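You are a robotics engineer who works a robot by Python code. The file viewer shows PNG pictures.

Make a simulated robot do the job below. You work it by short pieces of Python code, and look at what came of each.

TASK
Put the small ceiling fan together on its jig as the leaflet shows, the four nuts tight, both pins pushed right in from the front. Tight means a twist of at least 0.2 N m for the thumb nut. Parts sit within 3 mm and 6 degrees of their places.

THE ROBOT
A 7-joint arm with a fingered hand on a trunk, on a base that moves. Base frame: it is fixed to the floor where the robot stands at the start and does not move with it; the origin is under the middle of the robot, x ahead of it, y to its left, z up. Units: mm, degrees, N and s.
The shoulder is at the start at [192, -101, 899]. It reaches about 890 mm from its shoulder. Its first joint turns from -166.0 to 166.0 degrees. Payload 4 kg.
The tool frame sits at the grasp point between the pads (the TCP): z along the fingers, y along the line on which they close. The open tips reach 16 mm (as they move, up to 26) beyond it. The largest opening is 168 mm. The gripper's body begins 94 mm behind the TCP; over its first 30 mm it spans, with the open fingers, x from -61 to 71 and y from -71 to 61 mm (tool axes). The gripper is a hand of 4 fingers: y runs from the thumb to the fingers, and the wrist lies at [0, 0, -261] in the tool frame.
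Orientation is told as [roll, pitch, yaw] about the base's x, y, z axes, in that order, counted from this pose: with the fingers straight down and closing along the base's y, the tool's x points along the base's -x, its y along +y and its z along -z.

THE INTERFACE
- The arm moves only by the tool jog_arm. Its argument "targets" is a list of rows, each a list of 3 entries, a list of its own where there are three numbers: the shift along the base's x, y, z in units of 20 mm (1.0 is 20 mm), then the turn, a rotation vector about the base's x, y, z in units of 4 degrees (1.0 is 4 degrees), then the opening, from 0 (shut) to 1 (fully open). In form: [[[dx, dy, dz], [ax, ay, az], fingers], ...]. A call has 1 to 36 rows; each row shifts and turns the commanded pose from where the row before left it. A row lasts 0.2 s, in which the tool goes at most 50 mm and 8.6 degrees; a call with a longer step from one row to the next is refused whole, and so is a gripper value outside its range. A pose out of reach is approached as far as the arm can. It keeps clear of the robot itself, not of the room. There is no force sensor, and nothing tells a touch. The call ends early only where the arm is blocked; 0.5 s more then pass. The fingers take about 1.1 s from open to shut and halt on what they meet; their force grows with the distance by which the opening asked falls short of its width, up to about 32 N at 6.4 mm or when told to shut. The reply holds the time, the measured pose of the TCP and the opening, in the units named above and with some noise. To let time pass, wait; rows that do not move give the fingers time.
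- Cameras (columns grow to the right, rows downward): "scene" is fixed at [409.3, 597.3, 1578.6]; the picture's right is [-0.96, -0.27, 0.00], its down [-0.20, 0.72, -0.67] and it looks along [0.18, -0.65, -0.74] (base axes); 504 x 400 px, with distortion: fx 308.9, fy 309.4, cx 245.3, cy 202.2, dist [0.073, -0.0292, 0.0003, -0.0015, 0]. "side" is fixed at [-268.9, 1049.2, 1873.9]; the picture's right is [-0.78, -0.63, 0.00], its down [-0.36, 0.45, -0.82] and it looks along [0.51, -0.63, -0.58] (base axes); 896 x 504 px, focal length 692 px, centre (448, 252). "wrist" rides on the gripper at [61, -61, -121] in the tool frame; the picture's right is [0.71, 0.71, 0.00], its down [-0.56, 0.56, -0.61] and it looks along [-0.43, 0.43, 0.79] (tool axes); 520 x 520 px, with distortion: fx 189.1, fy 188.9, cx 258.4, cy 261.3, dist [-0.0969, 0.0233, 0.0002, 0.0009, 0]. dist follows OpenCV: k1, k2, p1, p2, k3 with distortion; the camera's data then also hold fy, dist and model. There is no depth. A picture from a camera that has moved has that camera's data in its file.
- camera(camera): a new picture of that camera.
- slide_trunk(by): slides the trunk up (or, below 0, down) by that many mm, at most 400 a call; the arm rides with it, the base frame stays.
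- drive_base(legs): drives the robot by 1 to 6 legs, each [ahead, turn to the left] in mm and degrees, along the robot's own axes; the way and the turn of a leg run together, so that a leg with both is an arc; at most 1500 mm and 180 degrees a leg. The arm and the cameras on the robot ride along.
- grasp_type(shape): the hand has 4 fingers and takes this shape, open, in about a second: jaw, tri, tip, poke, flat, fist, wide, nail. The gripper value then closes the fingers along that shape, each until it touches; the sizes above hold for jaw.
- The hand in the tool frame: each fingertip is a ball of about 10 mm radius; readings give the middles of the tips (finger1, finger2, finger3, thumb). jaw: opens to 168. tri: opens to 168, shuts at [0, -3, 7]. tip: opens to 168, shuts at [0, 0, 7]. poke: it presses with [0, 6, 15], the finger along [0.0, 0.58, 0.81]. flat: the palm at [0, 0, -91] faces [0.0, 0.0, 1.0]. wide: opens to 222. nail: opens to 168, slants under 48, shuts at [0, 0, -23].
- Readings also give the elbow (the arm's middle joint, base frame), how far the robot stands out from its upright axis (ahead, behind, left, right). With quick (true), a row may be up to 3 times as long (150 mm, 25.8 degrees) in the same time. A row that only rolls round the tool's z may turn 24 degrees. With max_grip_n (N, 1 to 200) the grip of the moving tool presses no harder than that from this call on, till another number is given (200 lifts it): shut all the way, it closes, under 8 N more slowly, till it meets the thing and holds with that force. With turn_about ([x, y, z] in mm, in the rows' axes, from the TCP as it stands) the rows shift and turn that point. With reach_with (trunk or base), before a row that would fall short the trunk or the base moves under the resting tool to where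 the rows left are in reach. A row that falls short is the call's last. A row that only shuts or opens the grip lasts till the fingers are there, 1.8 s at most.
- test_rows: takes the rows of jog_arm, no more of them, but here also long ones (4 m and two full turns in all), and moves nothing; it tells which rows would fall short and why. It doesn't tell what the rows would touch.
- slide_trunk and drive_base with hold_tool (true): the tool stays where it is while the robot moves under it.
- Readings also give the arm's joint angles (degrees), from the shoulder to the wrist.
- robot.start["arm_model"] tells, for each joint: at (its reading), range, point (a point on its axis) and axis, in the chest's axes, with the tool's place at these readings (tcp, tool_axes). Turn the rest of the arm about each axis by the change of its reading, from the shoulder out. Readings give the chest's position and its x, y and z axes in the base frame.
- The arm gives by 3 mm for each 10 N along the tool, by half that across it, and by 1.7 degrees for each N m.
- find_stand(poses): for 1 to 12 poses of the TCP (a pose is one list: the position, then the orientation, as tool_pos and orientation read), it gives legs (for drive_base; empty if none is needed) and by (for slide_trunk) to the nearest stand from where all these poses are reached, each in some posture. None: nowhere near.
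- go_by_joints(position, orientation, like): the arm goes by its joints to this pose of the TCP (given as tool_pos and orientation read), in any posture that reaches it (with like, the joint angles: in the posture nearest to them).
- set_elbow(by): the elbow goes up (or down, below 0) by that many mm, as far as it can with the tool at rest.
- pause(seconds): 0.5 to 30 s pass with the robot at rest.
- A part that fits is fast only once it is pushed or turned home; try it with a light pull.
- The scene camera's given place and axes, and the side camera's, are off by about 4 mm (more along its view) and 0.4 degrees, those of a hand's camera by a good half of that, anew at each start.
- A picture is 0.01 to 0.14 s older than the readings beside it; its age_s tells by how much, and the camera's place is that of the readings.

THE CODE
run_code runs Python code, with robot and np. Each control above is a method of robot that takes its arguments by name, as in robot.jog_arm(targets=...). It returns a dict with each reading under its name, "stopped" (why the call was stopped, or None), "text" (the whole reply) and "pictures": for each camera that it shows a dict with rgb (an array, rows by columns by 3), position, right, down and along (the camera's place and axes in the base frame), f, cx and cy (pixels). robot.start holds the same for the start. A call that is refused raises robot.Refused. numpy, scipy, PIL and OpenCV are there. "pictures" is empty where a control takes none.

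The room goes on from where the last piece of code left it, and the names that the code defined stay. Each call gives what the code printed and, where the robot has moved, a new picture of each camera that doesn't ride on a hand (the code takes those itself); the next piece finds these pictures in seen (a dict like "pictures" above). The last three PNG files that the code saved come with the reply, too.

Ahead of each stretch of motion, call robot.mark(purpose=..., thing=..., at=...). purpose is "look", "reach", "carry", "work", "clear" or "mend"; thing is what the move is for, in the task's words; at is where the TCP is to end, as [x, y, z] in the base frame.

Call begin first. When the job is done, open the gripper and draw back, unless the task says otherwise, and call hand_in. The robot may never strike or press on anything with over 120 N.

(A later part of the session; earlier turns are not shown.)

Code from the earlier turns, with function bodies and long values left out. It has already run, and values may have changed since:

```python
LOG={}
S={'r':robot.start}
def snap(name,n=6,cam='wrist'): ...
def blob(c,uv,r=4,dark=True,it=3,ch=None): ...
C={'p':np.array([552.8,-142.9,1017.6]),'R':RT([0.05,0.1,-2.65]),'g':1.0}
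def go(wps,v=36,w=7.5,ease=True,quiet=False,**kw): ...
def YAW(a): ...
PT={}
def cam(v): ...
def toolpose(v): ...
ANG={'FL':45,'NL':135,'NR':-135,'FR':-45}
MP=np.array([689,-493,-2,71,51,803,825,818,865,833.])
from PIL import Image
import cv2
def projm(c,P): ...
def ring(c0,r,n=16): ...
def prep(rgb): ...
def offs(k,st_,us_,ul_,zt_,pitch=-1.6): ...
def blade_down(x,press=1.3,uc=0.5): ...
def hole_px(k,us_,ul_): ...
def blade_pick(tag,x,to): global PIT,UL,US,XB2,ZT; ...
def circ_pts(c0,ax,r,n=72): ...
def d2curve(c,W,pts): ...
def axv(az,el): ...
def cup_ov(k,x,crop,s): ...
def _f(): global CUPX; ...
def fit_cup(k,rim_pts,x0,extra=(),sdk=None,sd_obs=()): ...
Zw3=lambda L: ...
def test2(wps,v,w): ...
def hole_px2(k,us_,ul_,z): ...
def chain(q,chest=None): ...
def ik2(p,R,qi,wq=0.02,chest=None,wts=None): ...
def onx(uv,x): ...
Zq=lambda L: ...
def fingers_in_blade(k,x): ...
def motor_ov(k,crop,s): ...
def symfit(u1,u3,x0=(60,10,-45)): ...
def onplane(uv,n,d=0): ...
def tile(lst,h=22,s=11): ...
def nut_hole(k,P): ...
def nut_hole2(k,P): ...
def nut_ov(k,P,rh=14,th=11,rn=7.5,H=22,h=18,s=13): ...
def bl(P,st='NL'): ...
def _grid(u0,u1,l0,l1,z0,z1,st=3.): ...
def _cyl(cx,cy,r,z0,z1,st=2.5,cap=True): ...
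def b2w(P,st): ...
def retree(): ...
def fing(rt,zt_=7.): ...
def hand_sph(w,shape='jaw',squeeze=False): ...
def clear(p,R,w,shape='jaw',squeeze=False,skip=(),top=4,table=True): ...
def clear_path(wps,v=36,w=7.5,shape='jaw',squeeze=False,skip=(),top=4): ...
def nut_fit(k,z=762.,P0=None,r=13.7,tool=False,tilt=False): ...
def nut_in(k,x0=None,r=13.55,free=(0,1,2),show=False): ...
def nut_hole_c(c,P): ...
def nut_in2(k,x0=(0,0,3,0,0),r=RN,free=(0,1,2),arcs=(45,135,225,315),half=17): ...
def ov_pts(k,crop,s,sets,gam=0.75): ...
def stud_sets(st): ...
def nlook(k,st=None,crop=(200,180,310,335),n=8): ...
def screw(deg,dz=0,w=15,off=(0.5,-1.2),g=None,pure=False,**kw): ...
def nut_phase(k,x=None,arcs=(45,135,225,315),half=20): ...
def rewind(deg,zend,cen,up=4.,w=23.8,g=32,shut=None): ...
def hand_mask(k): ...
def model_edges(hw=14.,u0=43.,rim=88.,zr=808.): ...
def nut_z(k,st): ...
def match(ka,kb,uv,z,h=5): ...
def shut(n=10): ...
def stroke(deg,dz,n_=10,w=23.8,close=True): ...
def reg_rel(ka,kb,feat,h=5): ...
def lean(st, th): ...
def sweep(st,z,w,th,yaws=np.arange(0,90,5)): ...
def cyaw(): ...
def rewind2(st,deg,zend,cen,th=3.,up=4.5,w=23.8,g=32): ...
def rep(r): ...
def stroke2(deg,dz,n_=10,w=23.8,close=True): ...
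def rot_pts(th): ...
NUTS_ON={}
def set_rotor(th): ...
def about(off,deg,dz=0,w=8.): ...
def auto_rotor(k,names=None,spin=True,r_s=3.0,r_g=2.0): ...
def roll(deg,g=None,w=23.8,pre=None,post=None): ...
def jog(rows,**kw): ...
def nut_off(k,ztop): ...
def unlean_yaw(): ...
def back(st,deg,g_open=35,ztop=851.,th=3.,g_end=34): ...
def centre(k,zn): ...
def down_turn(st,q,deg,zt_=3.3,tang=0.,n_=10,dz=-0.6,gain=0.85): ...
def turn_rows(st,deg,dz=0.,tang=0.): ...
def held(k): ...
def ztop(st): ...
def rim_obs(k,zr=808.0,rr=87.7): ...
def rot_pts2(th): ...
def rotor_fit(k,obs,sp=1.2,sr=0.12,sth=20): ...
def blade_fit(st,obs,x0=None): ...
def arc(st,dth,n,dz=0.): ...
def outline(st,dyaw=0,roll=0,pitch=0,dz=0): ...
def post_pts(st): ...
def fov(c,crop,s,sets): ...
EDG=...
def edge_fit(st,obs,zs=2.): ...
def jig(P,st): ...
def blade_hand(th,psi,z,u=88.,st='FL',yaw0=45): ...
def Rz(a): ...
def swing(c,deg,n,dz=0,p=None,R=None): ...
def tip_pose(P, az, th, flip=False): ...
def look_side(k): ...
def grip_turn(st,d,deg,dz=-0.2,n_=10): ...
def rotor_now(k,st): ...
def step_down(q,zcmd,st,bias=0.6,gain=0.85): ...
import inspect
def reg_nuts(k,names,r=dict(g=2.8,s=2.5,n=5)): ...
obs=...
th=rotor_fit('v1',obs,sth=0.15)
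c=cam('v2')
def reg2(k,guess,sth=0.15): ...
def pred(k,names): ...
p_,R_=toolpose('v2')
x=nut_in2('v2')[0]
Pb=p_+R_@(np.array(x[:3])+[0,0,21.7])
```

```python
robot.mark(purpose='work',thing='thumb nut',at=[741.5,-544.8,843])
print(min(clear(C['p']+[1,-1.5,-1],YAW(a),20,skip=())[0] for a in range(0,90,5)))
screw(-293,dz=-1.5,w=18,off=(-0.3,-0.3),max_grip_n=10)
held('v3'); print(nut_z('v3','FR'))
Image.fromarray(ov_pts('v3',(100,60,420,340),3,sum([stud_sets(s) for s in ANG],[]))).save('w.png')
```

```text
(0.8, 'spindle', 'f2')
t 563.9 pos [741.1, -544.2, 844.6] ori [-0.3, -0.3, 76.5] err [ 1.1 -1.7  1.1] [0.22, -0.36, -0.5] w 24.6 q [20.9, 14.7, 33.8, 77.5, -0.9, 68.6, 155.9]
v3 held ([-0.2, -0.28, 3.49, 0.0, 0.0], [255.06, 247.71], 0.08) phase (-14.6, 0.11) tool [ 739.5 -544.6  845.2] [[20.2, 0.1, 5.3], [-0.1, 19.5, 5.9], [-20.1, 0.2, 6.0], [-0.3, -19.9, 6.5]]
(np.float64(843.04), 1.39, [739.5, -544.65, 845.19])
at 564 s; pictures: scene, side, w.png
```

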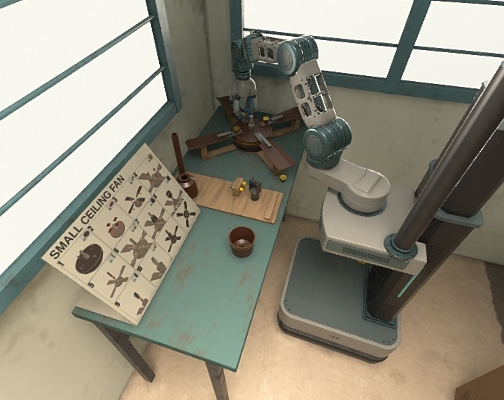

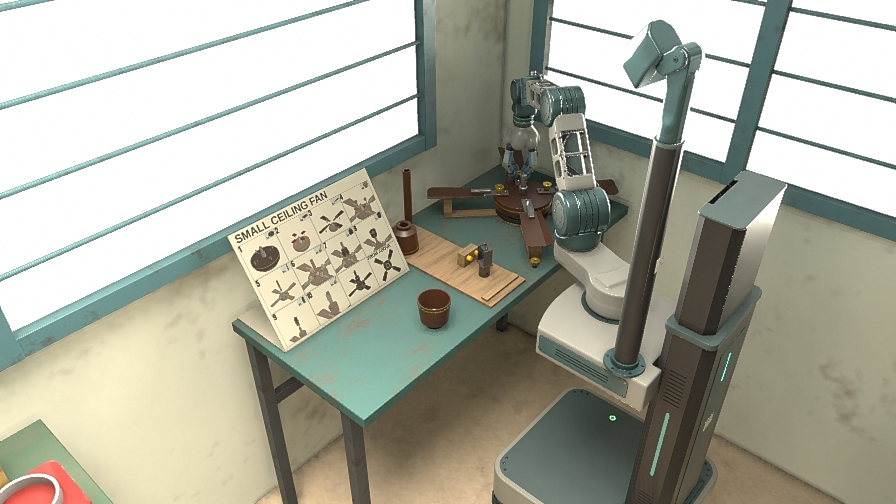

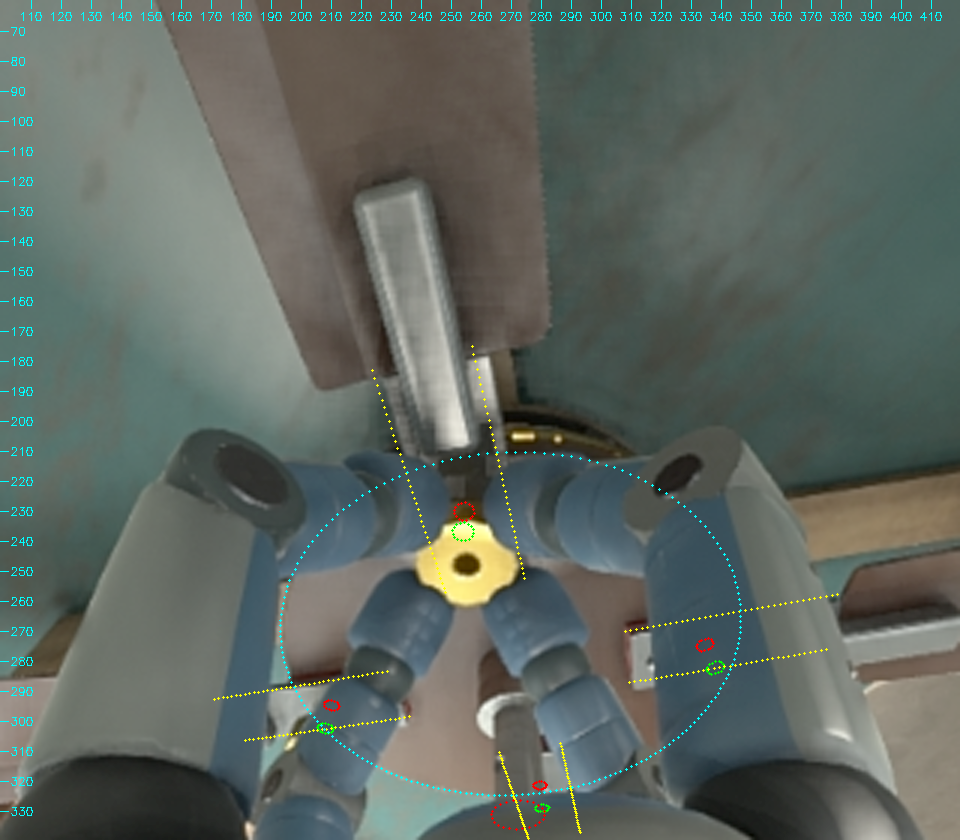

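```python
NUTS_ON['FR']=841.6; set_rotor(MP[2])
back('FR',296)
q,ph=centre('v4',841.6)
d=step_down(q,844.0,'FR')
if np.linalg.norm(d[:2])<4:
    grip_turn('FR',d,-296); held('v5'); print(nut_z('v5','FR'),rotor_now('v5','FR'))
    Image.fromarray(ov_pts('v5',(100,60,420,340),3,sum([stud_sets(s) for s in ANG],[]))).save('w.png')
```

```text
t 568.1 pos [740.2, -542.9, 850.7] ori [2.7, 1.6, 13.2] err [-0.1 -0.2 -0.3] [0.14, 0.06, 0.16] w 35.8 q [61.5, -38.4, 44.0, 59.5, -5.9, 79.4, -123.2]
v4 nut in tool [-1.5, -0.0, 9.6] (z by pose 9.8, by size 9.2) world [741.4, -544.1, 841.9] rotor -0.0 phase (13.3, 0.11)
step [0.6, 0.9, -7.0] nut top will be at tool z 2.6
t 572.8 pos [741.1, -543.1, 843.4] ori [2.5, -1.3, 76.3] err [ 0.3 -1.3 -0.4] [-0.3, 0.03, -0.67] w 24.5 q [23.6, 11.0, 36.6, 73.4, -0.7, 72.8, 157.2]
v5 held ([-0.94, -0.14, 4.79, 0.0, 0.0], [254.46, 247.41], 0.24) phase (12.9, 0.13) tool [ 740.4 -544.9  844.1] [[19.9, 0.0, 6.2], [-0.1, 17.9, 6.1], [-20.2, 0.5, 6.0], [0.3, -21.6, 6.5]]
(np.float64(840.74), 0.3, [740.44, -544.92, 844.12]) -0.4
at 573 s; pictures: scene, side, w.png
```

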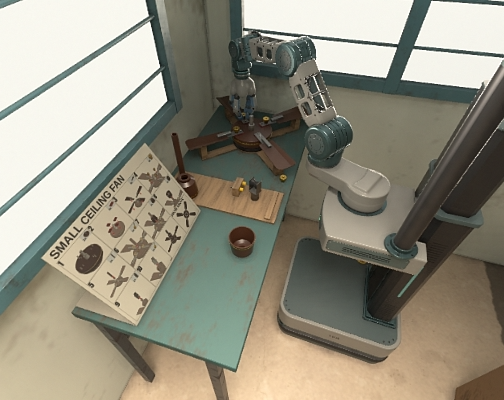

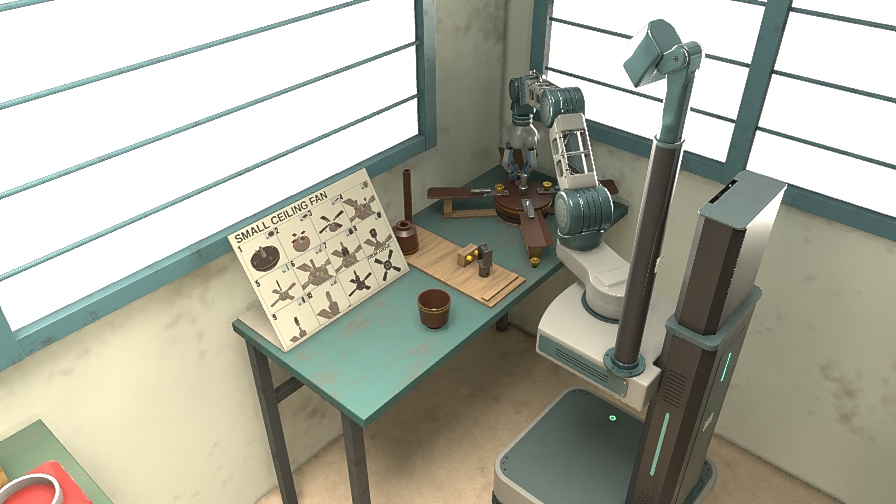

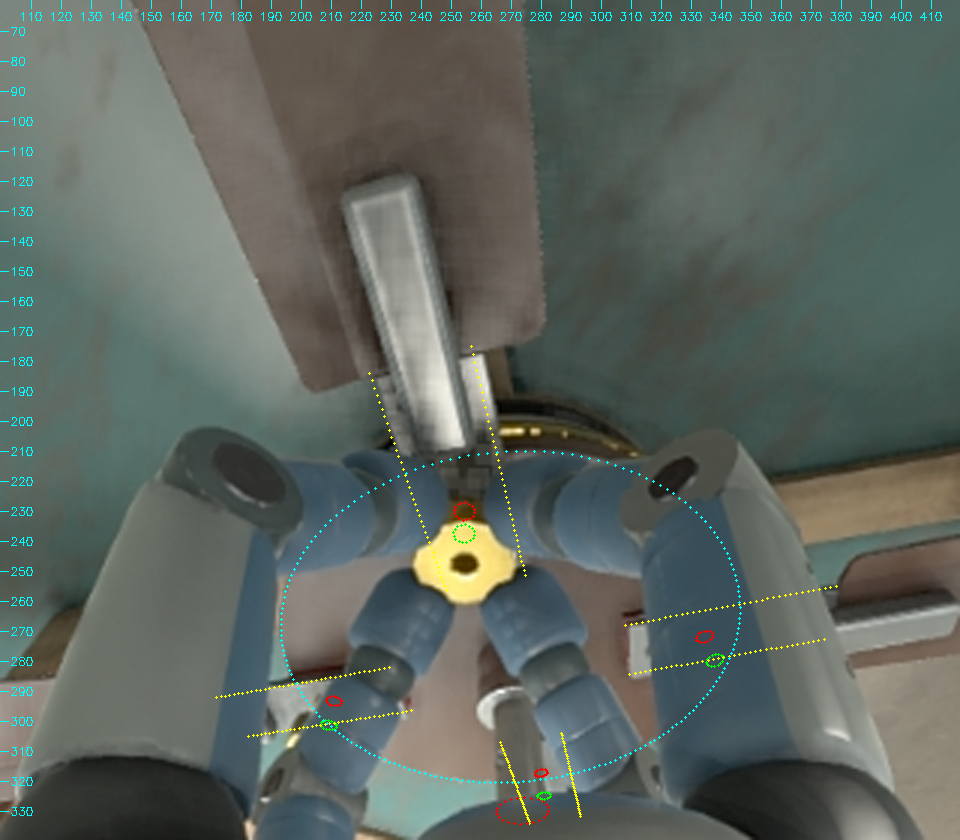

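```python
def cycle(st,k,zn,zcmd,deg=296,g_open=37):
    NUTS_ON[st]=zn; back(st,deg,g_open=g_open,g_end=36)
    q,ph=centre(k+'a',zn); d=step_down(q,zcmd,st)
    if np.linalg.norm(d[:2])>4: print('too far off'); return False
    grip_turn(st,d,-deg); x,ph2=held(k+'b'); ro=rotor_now(k+'b',st); print(nut_z(k+'b',st),'rotor',ro)
    sl=(ph2[0]-ph[0]+15)%30-15; print('slip',round(sl,1))
    return abs(sl)<6 and abs(ro-MP[2])<2.5 and not S['r']['stopped']
ok=cycle('FR','v6',840.9,843.4)
if ok: ok=cycle('FR','v7',840.2,843.0)
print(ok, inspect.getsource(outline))
Image.fromarray(ov_pts('v7b' if 'v7b' in LOG else 'v6b',(100,0,420,340),3,sum([stud_sets(s) for s in ANG],[])+[(outline('FR'),(255,0,255))])).save('w.png')
```

```text
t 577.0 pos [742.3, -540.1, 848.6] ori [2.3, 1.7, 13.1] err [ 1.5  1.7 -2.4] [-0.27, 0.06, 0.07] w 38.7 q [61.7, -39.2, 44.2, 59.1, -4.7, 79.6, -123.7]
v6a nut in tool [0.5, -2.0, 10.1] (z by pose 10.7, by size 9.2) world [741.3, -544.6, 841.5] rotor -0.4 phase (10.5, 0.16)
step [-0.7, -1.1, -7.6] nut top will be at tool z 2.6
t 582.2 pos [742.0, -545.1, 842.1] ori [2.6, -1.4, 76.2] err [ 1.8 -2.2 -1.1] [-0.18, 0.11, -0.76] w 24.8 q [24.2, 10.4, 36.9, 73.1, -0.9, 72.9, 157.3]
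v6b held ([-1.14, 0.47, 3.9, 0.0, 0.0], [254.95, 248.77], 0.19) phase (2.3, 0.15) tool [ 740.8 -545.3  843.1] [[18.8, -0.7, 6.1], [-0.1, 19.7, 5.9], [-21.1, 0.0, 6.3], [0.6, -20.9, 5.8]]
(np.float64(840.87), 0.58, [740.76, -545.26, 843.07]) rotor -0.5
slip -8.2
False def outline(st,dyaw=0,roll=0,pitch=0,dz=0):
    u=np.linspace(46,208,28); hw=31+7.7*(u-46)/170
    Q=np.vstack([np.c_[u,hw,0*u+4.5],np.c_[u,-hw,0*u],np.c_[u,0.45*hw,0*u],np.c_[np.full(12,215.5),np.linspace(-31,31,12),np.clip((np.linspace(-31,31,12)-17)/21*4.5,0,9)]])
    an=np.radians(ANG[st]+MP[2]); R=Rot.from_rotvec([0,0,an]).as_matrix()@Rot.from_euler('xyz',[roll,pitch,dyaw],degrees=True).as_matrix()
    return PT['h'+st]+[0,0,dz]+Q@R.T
at 582 s; pictures: scene, side, w.png
```

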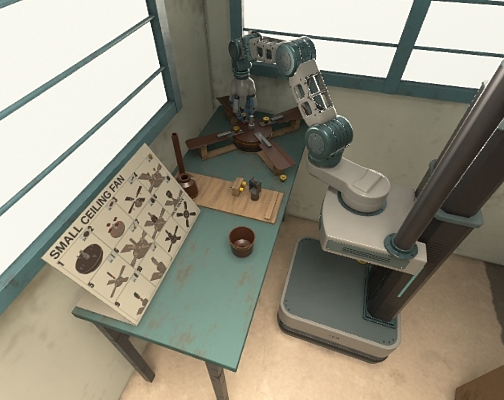

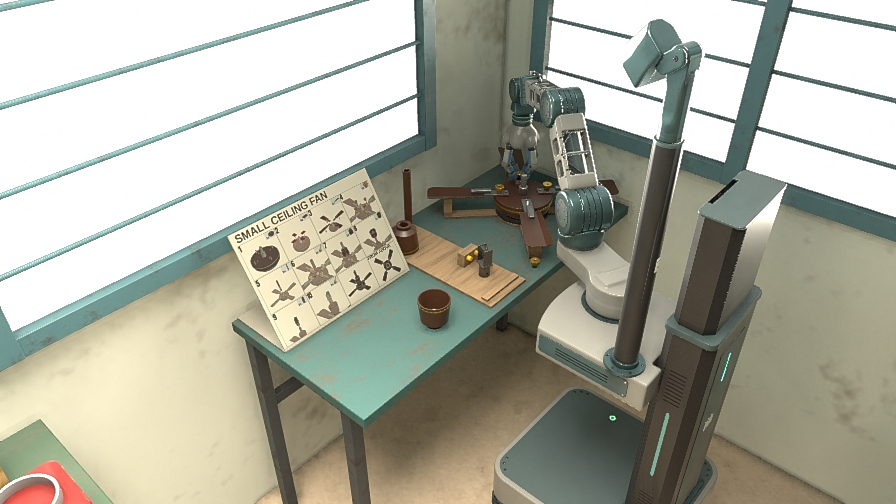

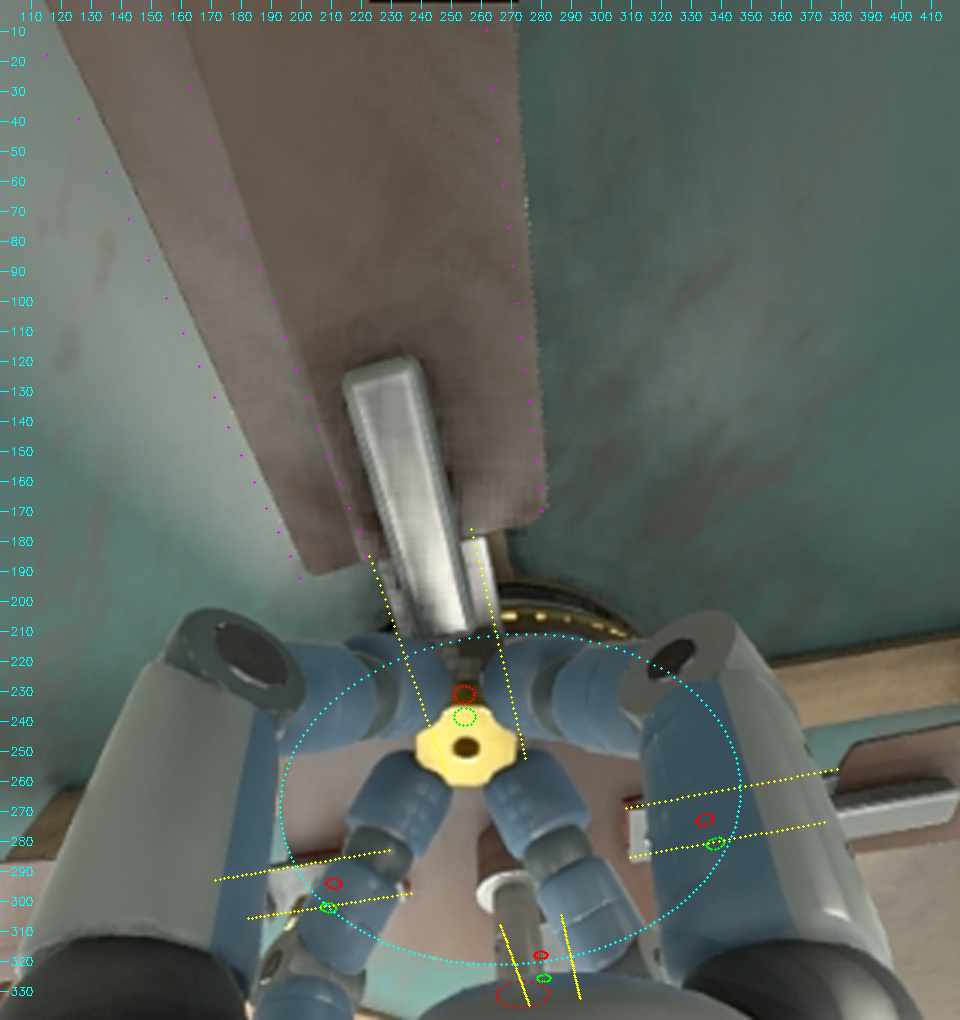

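```python
for k,c in LOG.items():
    r=c.get('read',{})
    if r.get('time_s',0)>395: print(k,r.get('time_s'),r.get('tool_pos'),r.get('orientation'),r.get('grip_width'))
```

```text
sd3 461.8 [749.4, -450.1, 841.0] [1.0, 2.5, 70.5] 23.4
sd4 463.5 [747.0, -449.2, 841.8] [0.7, 2.5, 70.4] 23.3
sd5 464.9 [748.3, -450.6, 843.1] [1.4, 2.3, 70.6] 23.4
sd6 493.7 [813.0, -401.9, 834.5] [-3.0, 2.5, -98.8] 75.4
sd7 497.6 [811.0, -400.6, 833.3] [-2.5, 2.7, -97.7] 75.4
sd8 505.0 [806.9, -394.7, 833.4] [-2.6, 2.6, -94.8] 75.4
sd9 512.3 [800.6, -385.9, 834.4] [-2.4, 2.7, -90.8] 75.4
sd10 521.8 [806.0, -389.8, 834.0] [-3.0, 2.7, -99.7] 30.8
r25 395.5 [635.4, -538.1, 850.3] [1.9, -2.4, 5.3] 33.8
r26 396.3 [634.5, -537.4, 842.6] [1.9, -2.4, 5.2] 33.8
r27 399.3 [633.6, -538.6, 841.8] [-1.0, 2.9, -154.6] 21.4
r28 401.3 [633.5, -538.9, 841.3] [-1.4, -2.4, 70.3] 21.5
r29 403.3 [633.5, -536.1, 841.1] [-2.4, -1.7, 99.9] 33.9
r30 404.7 [632.1, -535.4, 840.9] [-2.3, -1.7, 100.3] 21.9
r31 405.8 [635.3, -535.1, 840.2] [-1.7, -1.9, 85.7] 22.2
r32 406.9 [634.3, -536.6, 841.1] [-1.8, -2.7, 71.3] 21.9
r33 408.2 [633.4, -537.8, 841.4] [-1.6, -2.6, 70.1] 40.2
s1 414.2 [798.4, -282.9, 797.9] [-0.3, 0.0, -93.9] 40.1
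s2 415.4 [801.1, -286.5, 765.3] [-0.2, 0.0, -93.9] 40.1
s3 417.8 [801.2, -286.5, 765.0] [-0.2, 0.0, -93.9] 32.7
s4 419.1 [788.5, -270.8, 806.8] [-0.1, 0.0, -93.9] 33.2
s5 423.3 [747.8, -449.8, 862.2] [-0.1, 0.0, 40.1] 32.6
s6 424.8 [745.2, -449.7, 853.9] [0.0, 0.2, 40.1] 32.5
s7 426.2 [746.1, -446.0, 850.0] [0.0, 0.2, 40.1] 32.5
s8 427.9 [745.7, -448.2, 843.9] [0.0, 0.2, 40.1] 32.9
s9 429.3 [745.9, -446.5, 843.3] [-0.4, -0.1, 40.1] 33.2
s10 433.4 [744.9, -447.4, 842.0] [-0.5, 0.1, 77.7] 33.2
s11 437.6 [745.0, -445.5, 850.6] [-1.6, 2.6, 7.1] 34.2
s12 442.4 [747.4, -449.5, 844.9] [1.2, 2.5, 70.9] 22.9
s13_0 446.5 [744.8, -446.6, 850.5] [-1.5, 2.6, 7.1] 35.4
s14_0 452.0 [746.0, -447.5, 844.7] [1.7, 2.4, 71.1] 25.1
s13_1 456.9 [745.3, -448.5, 852.2] [-1.6, 2.4, 7.0] 35.8
s14_1 461.8 [749.4, -450.1, 841.0] [1.0, 2.5, 70.5] 23.4
sc3 461.8 [749.4, -450.1, 841.0] [1.0, 2.5, 70.5] 23.4
t1 461.8 [749.4, -450.1, 841.0] [1.0, 2.5, 70.5] 23.4
t2 463.5 [747.0, -449.2, 841.8] [0.7, 2.5, 70.4] 23.3
t3 464.9 [748.3, -450.6, 843.1] [1.4, 2.3, 70.6] 23.4
sc5 464.9 [748.3, -450.6, 843.1] [1.4, 2.3, 70.6] 23.4
t4 468.0 [827.3, -409.3, 848.3] [0.1, 0.0, 74.3] 101.6
t5 469.5 [825.9, -410.5, 830.4] [0.1, 0.0, 74.3] 106.9
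t6 472.8 [827.6, -408.1, 830.6] [0.3, -0.3, 74.8] 75.0
t7 478.6 [823.3, -410.4, 824.9] [2.5, -3.1, 74.0] 107.6
t8 486.1 [826.0, -411.5, 845.6] [-3.0, 2.9, -105.4] 108.4
t9 487.8 [821.6, -411.6, 824.5] [-3.0, 2.9, -105.6] 102.3
t10 490.4 [821.7, -412.5, 829.8] [-2.9, 2.7, -105.9] 79.4
t11 491.7 [820.8, -413.0, 832.3] [-3.0, 2.7, -105.7] 77.2
t12 493.7 [813.0, -401.9, 834.5] [-3.0, 2.5, -98.8] 75.4
t13 497.6 [811.0, -400.6, 833.3] [-2.5, 2.7, -97.7] 75.4
sc7 497.6 [811.0, -400.6, 833.3] [-2.5, 2.7, -97.7] 75.4
t14 505.0 [806.9, -394.7, 833.4] [-2.6, 2.6, -94.8] 75.4
sc8 505.0 [806.9, -394.7, 833.4] [-2.6, 2.6, -94.8] 75.4
t15 512.3 [800.6, -385.9, 834.4] [-2.4, 2.7, -90.8] 75.4
t16 517.0 [791.2, -377.1, 834.9] [-2.6, 2.8, -86.3] 75.4
t17 521.8 [806.0, -389.8, 834.0] [-3.0, 2.7, -99.7] 30.8
u1 539.9 [741.5, -441.0, 842.5] [1.8, -2.6, -169.0] 19.6
u2 541.2 [740.9, -442.4, 844.8] [1.9, -2.6, -169.6] 38.2
u3 542.4 [742.2, -441.2, 838.8] [2.0, -2.5, -169.6] 36.9
u4 543.5 [741.9, -441.6, 838.8] [2.0, -2.6, -169.4] 22.4
u5 544.7 [742.0, -441.5, 838.8] [2.0, -1.8, 171.7] 23.0
u0 538.9 [741.1, -441.0, 842.6] [1.0, -2.7, -151.5] 19.6
u6 545.7 [741.8, -442.5, 840.4] [2.2, -1.6, 170.4] 41.7
u7 551.4 [501.0, -443.3, 813.6] [0.1, 0.1, -1.7] 41.8
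u8 552.7 [498.7, -441.2, 766.5] [0.2, 0.1, -1.8] 41.8
u9 554.1 [498.8, -441.3, 766.5] [0.2, 0.1, -1.8] 24.3
v0 557.7 [741.7, -546.6, 865.3] [-0.1, 0.3, 9.8] 24.5
v1 558.6 [741.7, -545.5, 854.4] [-0.1, 0.2, 9.9] 24.5
v2 560.0 [741.3, -542.7, 844.4] [-0.2, 0.1, 9.8] 24.6
v3 563.9 [741.1, -544.2, 844.6] [-0.3, -0.3, 76.5] 24.6
v4 568.1 [740.2, -542.9, 850.7] [2.7, 1.6, 13.2] 35.8
v5 572.8 [741.1, -543.1, 843.4] [2.5, -1.3, 76.3] 24.5
v6a 577.0 [742.3, -540.1, 848.6] [2.3, 1.7, 13.1] 38.7
v6b 582.2 [742.0, -545.1, 842.1] [2.6, -1.4, 76.2] 24.8
at 582 s; pictures: none, as the robot has not moved
```

```python
m0=MP[2]
def tile(k,st,ro):
    set_rotor(ro); a=ov_pts(k,(0,0,520,520),1,[(outline(st),(255,0,255))]+stud_sets(st)[:2]); cv2.putText(a,k,(230,510),0,.8,(255,255,0),2); return a
print([ (k,LOG[k]['read']['tool_pos'],LOG[k]['read']['orientation'][2]) for k in LOG if k[0]=='r' and 'read' in LOG[k]])
ims=[tile('t16','FL',0.9),tile('u0','FL',-0.2),tile('u2','FL',-0.2),tile('u6','FL',-0.3),tile('v0','NR',-0.3),tile('v1','NR',-0.3)]
set_rotor(m0)
Image.fromarray(np.vstack([np.hstack(ims[:3]),np.hstack(ims[3:])])).save('w.png')
```

```text
[('r1', [511.1, -491.1, 780.6], -122.3), ('r2', [509.2, -491.5, 766.6], -122.3), ('r3', [510.7, -491.6, 764.9], -122.3), ('r4', [638.9, -542.0, 865.4], 23.0), ('r5', [637.9, -540.8, 857.5], 22.9), ('r6', [637.8, -539.8, 847.5], 22.9), ('r7', [637.5, -540.0, 844.3], 22.8), ('r8', [637.4, -539.9, 844.1], 22.7), ('r9', [639.3, -541.7, 843.7], -86.8), ('r10', [635.6, -541.0, 842.3], 78.0), ('r11', [637.0, -541.8, 844.4], 24.9), ('r12', [638.3, -541.6, 843.0], -145.2), ('r13', [636.9, -541.9, 842.9], 54.8), ('r14', [637.2, -541.9, 844.4], 33.3), ('r15', [637.7, -542.1, 842.9], 54.9), ('r16', [637.2, -541.9, 844.6], 33.3), ('r17', [637.3, -541.8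, 841.2], 54.9), ('r18', [635.6, -540.8, 844.1], 33.2), ('r19', [637.5, -542.4, 842.8], 55.2), ('r20', [636.7, -542.0, 842.4], 17.9), ('r21', [635.6, -541.7, 843.2], -141.7), ('r22', [632.9, -539.6, 844.5], 177.6), ('r23', [633.0, -539.6, 851.1], 178.0), ('r24', [633.3, -537.6, 850.1], 178.0), ('r25', [635.4, -538.1, 850.3], 5.3), ('r26', [634.5, -537.4, 842.6], 5.2), ('r27', [633.6, -538.6, 841.8], -154.6), ('r28', [633.5, -538.9, 841.3], 70.3), ('r29', [633.5, -536.1, 841.1], 99.9), ('r30', [632.1, -535.4, 840.9], 100.3), ('r31', [635.3, -535.1, 840.2], 85.7), ('r32', [634.3, -536.6, 841.1], 71.3), ('r33', [633.4, -537.8, 841.4], 70.1)]
at 582 s; pictures: w.png
```

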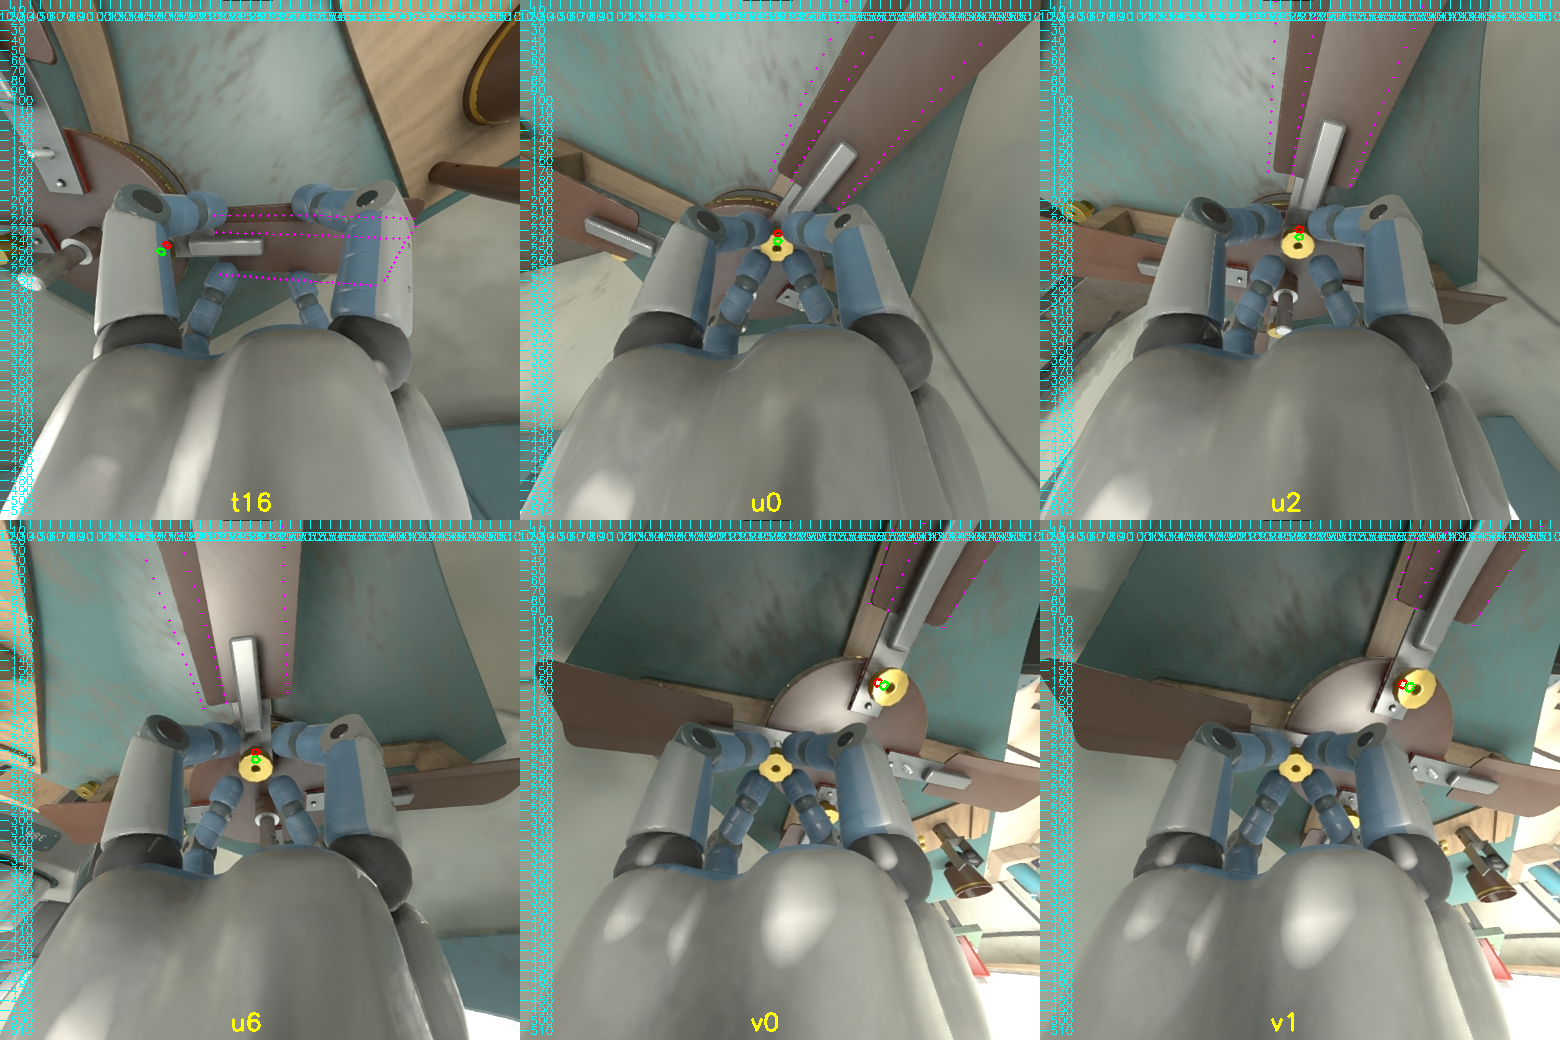

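```python
print(EDG)
def blade_yaw(k,st,ro=None,u0=55,u1=200,show=False):
    c=cam(k); img=prep(c['rgb']); m=cv2.dilate(hand_mask(k).astype('uint8'),np.ones((9,9),'uint8'))>0
    ro=MP[2] if ro is None else ro
    u=np.linspace(u0,u1,50); hw=31+7.7*(u-46)/170
    Q=np.vstack([np.c_[u,hw,0*u+4.5],np.c_[u,-hw,0*u]])
    an=np.radians(ANG[st]+ro); h=np.r_[MP[:2]+72.2*np.array([np.cos(an),np.sin(an)]),PT['h'+st][2]]
    def W(dy,dl=0): return h+(Q+[0,dl,0])@Rz(np.degrees(an)+dy).T
    g=cv2.GaussianBlur(c['rgb'].astype('float32'),(0,0),0.8); f=(g[...,0]-g[...,1])/(g.sum(2)+1)
    from scipy.ndimage import map_coordinates as mc
    best=[]
    for dy in np.arange(-6,6.01,0.1):
        a=projm(c,W(dy)); sg=np.r_[np.ones(50),-np.ones(50)]
        ok=(a[:,0]>5)&(a[:,0]<514)&(a[:,1]>5)&(a[:,1]<514)&((W(dy)-c['position'])@c['along']>10); ai=np.clip(a.astype(int),0,519); ok&=~m[ai[:,1],ai[:,0]]
        pi=projm(c,h+(Q-np.c_[0*sg,sg,0*sg]*1.0)@Rz(np.degrees(an)+dy).T); po=projm(c,h+(Q+np.c_[0*sg,sg,0*sg]*1.0)@Rz(np.degrees(an)+dy).T)
        sc=(mc(f,pi[:,::-1].T,order=1)-mc(f,po[:,::-1].T,order=1))*ok
        best.append((dy,sc[:50].sum(),sc[50:].sum(),ok[:50].sum(),ok[50:].sum()))
    b=np.array(best); i1,i2=b[:,1].argmax(),b[:,2].argmax()
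    return round(b[i1,0],1),round(b[i2,0],1),int(b[i1,3]),int(b[i2,4])
for k,st,ro in [('u0','FL',-0.2),('u2','FL',-0.2),('u6','FL',-0.3),('s11','FL',-0.5),('v0','NR',-0.3),('v0','FR',-0.3),('v3','FR',-0.3),('v5','FR',-0.3),('v6b','FR',-0.3),('v0','NL',-0.3),('v6a','NR',-0.3)]: print(k,st,blade_yaw(k,st,ro))
```

```text
{'R': ((46, -31, 0), (215.5, -38.7, 0)), 'L': ((46, 31, 4.5), (215.5, 38.7, 4.5)), 'F': ((46, 14.5, 0), (215.5, 18, 0)), 'T': ((215.5, -38, 0), (215.5, 18, 0)), 'rib': ((26, 0, 10), (85, 0, 10))}
u0 FL (np.float64(-4.1), np.float64(-4.2), 26, 35)
u2 FL (np.float64(-3.9), np.float64(-4.5), 23, 30)
u6 FL (np.float64(-4.1), np.float64(-4.7), 26, 24)
s11 FL (np.float64(-6.0), np.float64(-6.0), 15, 0)
v0 NR (np.float64(4.0), np.float64(-0.9), 9, 11)
v0 FR (np.float64(-1.4), np.float64(-2.1), 23, 50)
v3 FR (np.float64(-2.2), np.float64(-3.0), 29, 25)
v5 FR (np.float64(-1.7), np.float64(-2.2), 28, 24)
v6b FR (np.float64(-1.7), np.float64(-2.3), 28, 24)
v0 NL (np.float64(-2.2), np.float64(-2.3), 33, 50)
v6a NR (np.float64(6.0), np.float64(-2.4), 7, 12)
at 582 s; pictures: none, as the robot has not moved
```

```python
def cycle(st,k,zn,zcmd,deg=296,g_open=37):
    NUTS_ON[st]=zn; back(st,deg,g_open=g_open,g_end=36)
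    q,ph=centre(k+'a',zn); d=step_down(q,zcmd,st)
    if np.linalg.norm(d[:2])>4: print('too far off'); return False
    grip_turn(st,d,-deg); x,ph2=held(k+'b'); ro=rotor_now(k+'b',st); print(nut_z(k+'b',st),'rotor',ro,'blade',blade_yaw(k+'b',st))
    sl=(ph2[0]-ph[0]+15)%30-15; print('slip',round(sl,1))
    return abs(sl)<11 and abs(ro-MP[2])<2 and not S['r']['stopped']
ok=cycle('FR','v7',840.2,843.2)
if ok: ok=cycle('FR','v8',839.5,843.0)
print(ok)
Image.fromarray(ov_pts('v8b' if 'v8b' in LOG else 'v7b',(100,0,420,340),3,sum([stud_sets(s) for s in ANG],[])+[(outline('FR'),(255,0,255))])).save('w.png')
```

```text
t 586.3 pos [740.2, -543.1, 851.9] ori [2.5, 1.4, 13.0] err [ 0.  -0.2  0.9] [-0.01, -0.18, -0.03] w 36.1 q [63.9, -41.4, 44.9, 57.7, -6.2, 80.0, -122.1]
v7a nut in tool [-1.5, -1.4, 11.8] (z by pose 11.5, by size 12.3) world [741.8, -544.7, 839.9] rotor -0.2 phase (-2.6, 0.13)
step [0.8, -0.2, -7.8] nut top will be at tool z 4.1
t 591.5 pos [740.3, -542.5, 842.7] ori [2.7, -1.8, 76.3] err [-0.7  0.6 -0.3] [0.23, 0.11, -0.66] w 24.6 q [24.9, 9.6, 36.9, 72.8, -1.9, 73.4, 158.1]
v7b held ([-0.43, 0.64, 5.97, 0.0, 0.0], [255.68, 246.72], 0.2) phase (1.0, 0.12) tool [ 740.6 -544.   842.5] [[19.9, 0.7, 5.7], [0.1, 19.0, 5.0], [-19.5, -0.1, 6.6], [0.0, -19.3, 5.3]]
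(np.float64(839.16), 0.69, [740.56, -544.04, 842.48]) rotor -0.5 blade (np.float64(-0.7), np.float64(-1.0), 28, 24)
slip 3.6
t 595.8 pos [741.2, -543.2, 851.0] ori [2.6, 1.6, 12.9] err [ 0.2 -0.1  0. ] [0.04, 0.03, -0.14] w 36.8 q [64.1, -41.6, 45.7, 56.2, -6.9, 80.8, -121.3]
v8a nut in tool [0.3, -0.6, 12.7] (z by pose 11.9, by size 14.0) world [740.8, -544.9, 838.7] rotor -0.9 phase (-2.7, 0.18)
step [-0.8, 0.1, -8.0] nut top will be at tool z 4.7
t 600.5 pos [740.5, -545.0, 843.0] ori [2.7, -1.4, 76.3] err [ 0.3 -2.   0.2] [-0.16, 0.21, -0.66] w 23.2 q [27.3, 6.2, 36.6, 73.4, -1.2, 72.9, 158.7]
v8b held ([-1.33, 1.24, 7.91, 0.0, 0.0], [255.54, 246.55], 0.21) phase (-14.3, 0.17) tool [ 740.9 -544.7  843.9] [[20.2, 0.5, 6.0], [-0.1, 20.5, 6.1], [-20.1, -0.6, 8.1], [0.7, -20.3, 5.7]]
(np.float64(839.25), 0.61, [740.95, -544.71, 843.85]) rotor -0.3 blade (np.float64(-0.4), np.float64(-0.9), 29, 24)
slip -11.6
False
at 600 s; pictures: scene, side, w.png
```

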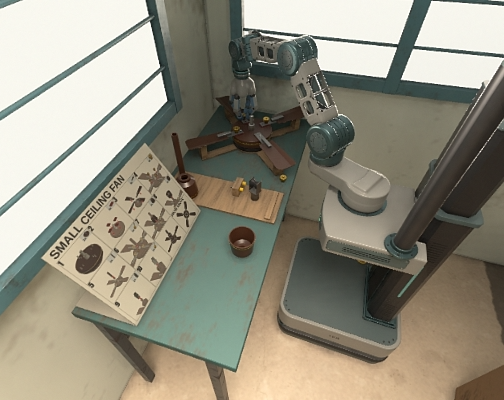

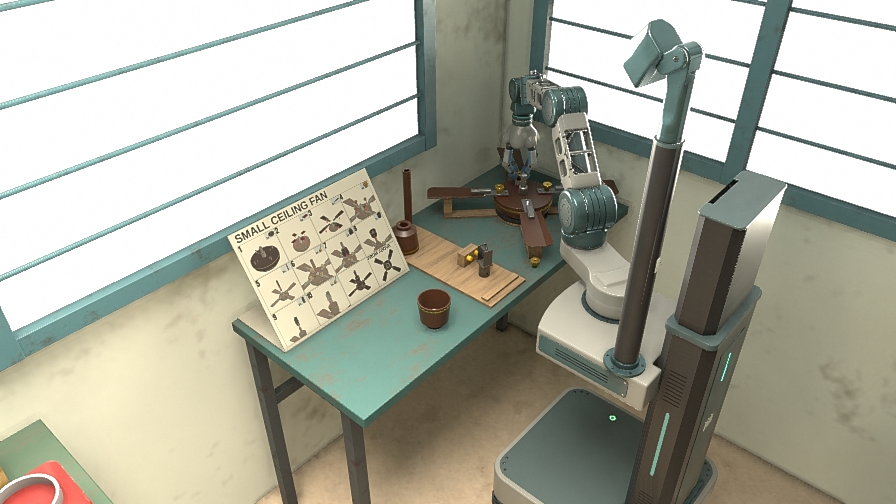

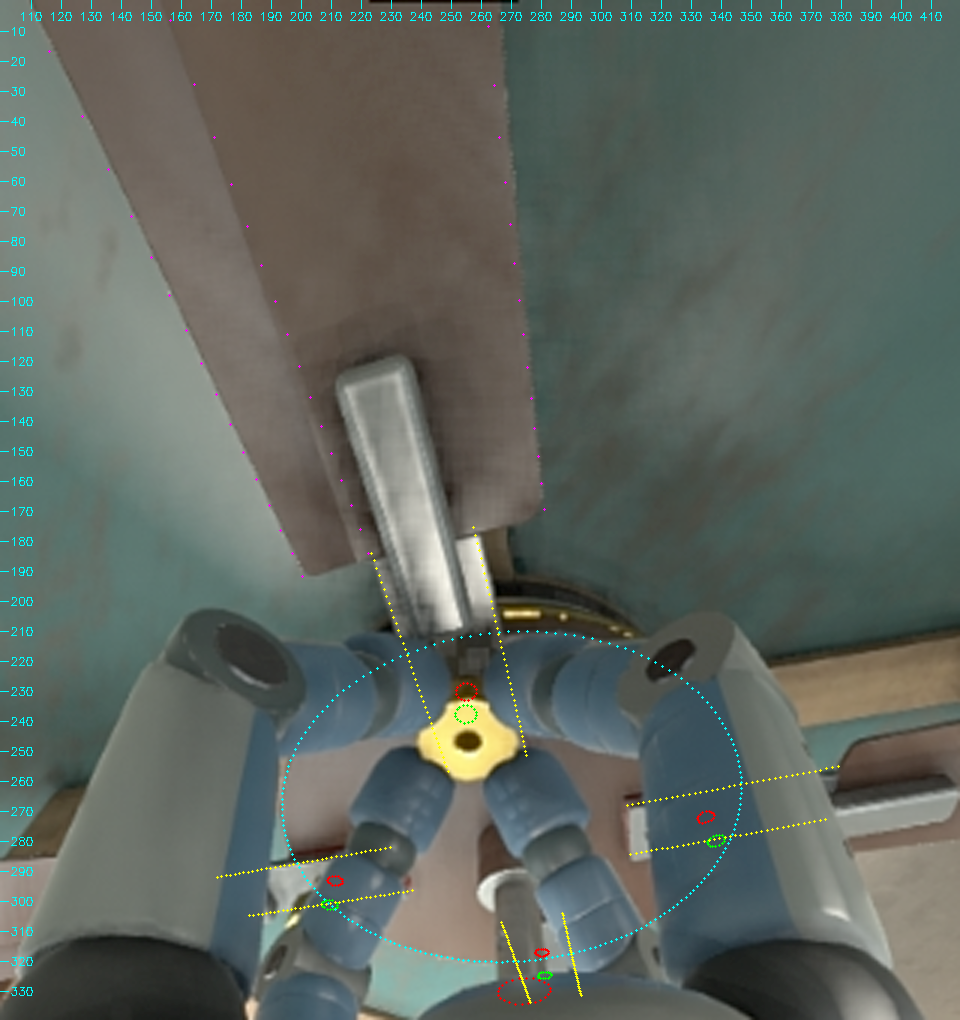

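```python
ok=cycle('FR','v9',838.8,842.5)
Image.fromarray(ov_pts('v9b',(100,0,420,340),3,sum([stud_sets(s) for s in ANG],[])+[(outline('FR'),(255,0,255))])).save('w.png')
```

```text
t 604.6 pos [741.8, -542.0, 851.5] ori [2.4, 1.5, 12.8] err [1.6 1.  0.5] [-0.13, -0.11, -0.23] w 36.2 q [67.5, -46.0, 47.7, 52.9, -7.1, 82.1, -120.1]
v9a nut in tool [-0.0, -2.0, 14.6] (z by pose 14.5, by size 14.7) world [740.8, -544.0, 838.7] rotor -0.3 phase (13.0, 0.18)
step [-0.3, -1.0, -8.5] nut top will be at tool z 6.1
t 609.5 pos [740.2, -545.0, 843.7] ori [2.6, -1.7, 76.3] err [ 0.3 -1.   1.4] [0.11, 0.04, -0.66] w 22.8 q [31.6, 0.6, 36.5, 73.6, -1.8, 72.9, 160.4]
v9b held ([-2.94, 0.75, 8.99, 0.0, 0.0], [253.85, 246.63], 0.18) phase (-12.5, 0.14) tool [ 739.1 -546.8  843.8] [[18.8, 0.0, 5.5], [0.1, 19.7, 5.9], [-20.3, -0.3, 7.7], [-0.1, -19.7, 5.6]]
(np.float64(838.11), 1.9, [739.14, -546.83, 843.82]) rotor -1.2 blade (np.float64(-1.3), np.float64(-2.0), 29, 25)
slip 4.5
at 609 s; pictures: scene, side, w.png
```

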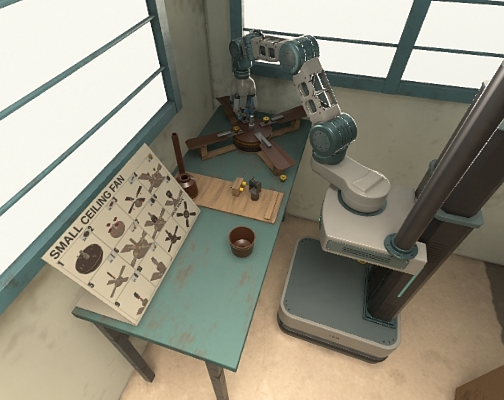

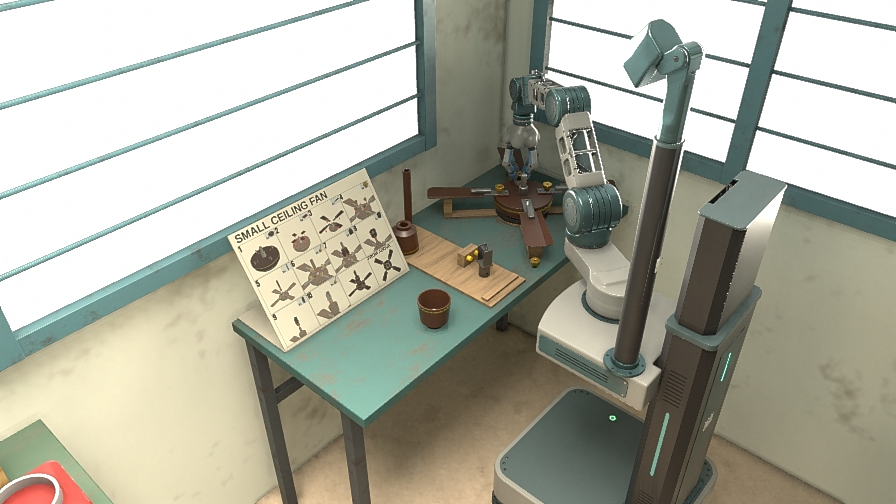

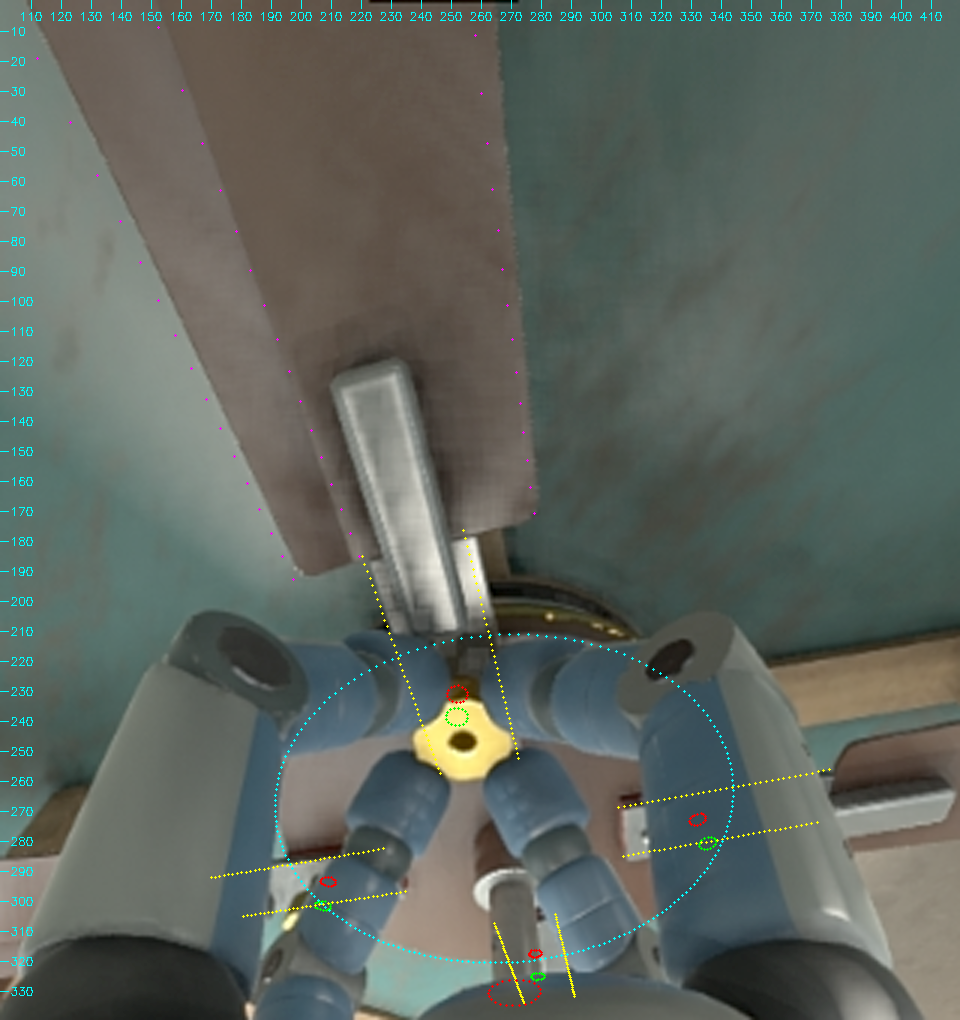

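```python
ok=cycle('FR','va',838.1,842.0,deg=270)
Image.fromarray(ov_pts('vab',(100,0,420,340),3,sum([stud_sets(s) for s in ANG],[])+[(outline('FR'),(255,0,255))])).save('w.png')
```

```text
t 613.4 pos [740.1, -544.0, 851.9] ori [1.6, 2.6, -13.3] err [0.2 0.  0.9] [0.01, 0.06, -0.34] w 37.3 q [65.5, -43.3, 46.4, 55.1, -6.9, 81.3, -94.7]
vaa nut in tool [-1.3, -0.6, 14.3] (z by pose 14.4, by size 14.2) world [740.8, -544.5, 838.2] rotor -0.6 phase (-11.7, 0.19)
step [0.3, -0.1, -9.0] nut top will be at tool z 5.3
t 617.9 pos [738.2, -549.7, 849.8] ori [2.2, -1.1, 76.3] err [-2.  -5.6  8. ] [-0.57, -0.21, -0.67] w 21.1 q [33.9, -2.5, 36.1, 73.0, -0.6, 73.5, 160.1]
Traceback (most recent call last):
  File "code291", line 5, in cycle
    grip_turn(st,d,-deg); x,ph2=held(k+'b'); ro=rotor_now(k+'b',st); print(nut_z(k+'b',st),'rotor',ro,'blade',blade_yaw(k+'b',st))
                                ~~~~^^^^^^^
  File "code237", line 32, in held
    snap(k,n=6); DV[k]=np.zeros(6); x=nut_in2(k); ph=nut_phase(k); print(k,'held',x,'phase',ph,'tool',toolpose(k)[0],S['r']['fingertips']); return x,ph
                                      ~~~~~~~^^^
  File "code196", line 4, in nut_in2
    x0=np.array(x0,float); uh=nut_hole_c(c,x0[:3]); x0[:3]=onz(c,uh,x0[2])
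                              ~~~~~~~~~~^^^^^^^^^^
  File "code194", line 15, in nut_hole_c
    lab,n=ni.label(hole); i=1+np.argmax([(lab==j+1).sum() for j in range(n)]); hm=ni.binary_dilation(lab==i)
                              ~~~~~~~~~^^^^^^^^^^^^^^^^^^^^^^^^^^^^^^^^^^^^^^
ValueError: attempt to get argmax of an empty sequence
at 618 s; pictures: scene, side
```

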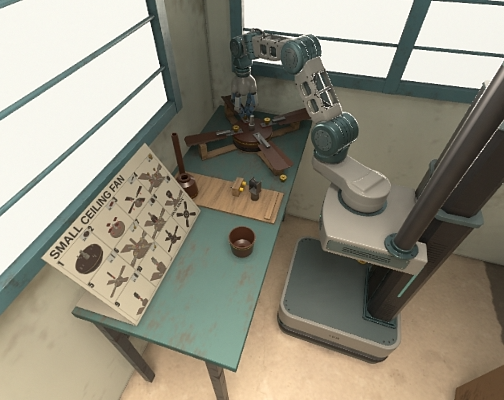

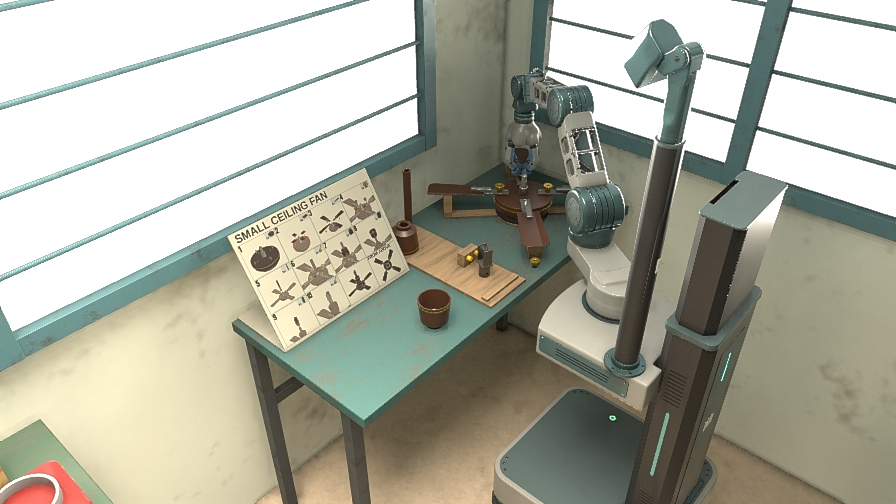

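```python
print(S['r']['fingertips'],toolpose('vab')[0],C['p'])
Image.fromarray(ov_pts('vab',(100,0,420,340),3,sum([stud_sets(s) for s in ANG],[])+[(outline('FR'),(255,0,255))])).save('w.png')
snap('sd11',n=8,cam='side'); Image.fromarray(fov(LOG['sd11'],(410,130,640,290),5,[(outline(s),(255,0,255)) for s in ANG])).save('w2.png')
snap('sc11',n=8,cam='scene'); Image.fromarray(fov(LOG['sc11'],(170,80,330,200),6,[(outline(s),(255,0,255)) for s in ANG])).save('w3.png')
```

```text
[[13.7, 0.0, 3.1], [0.0, 17.1, 3.8], [-14.1, -0.3, 4.2], [0.1, -10.9, 3.5]] [ 738.2 -550.2  851.2] [ 740.2 -544.1  841.8]
at 618 s; pictures: w.png, w2.png, w3.png
```

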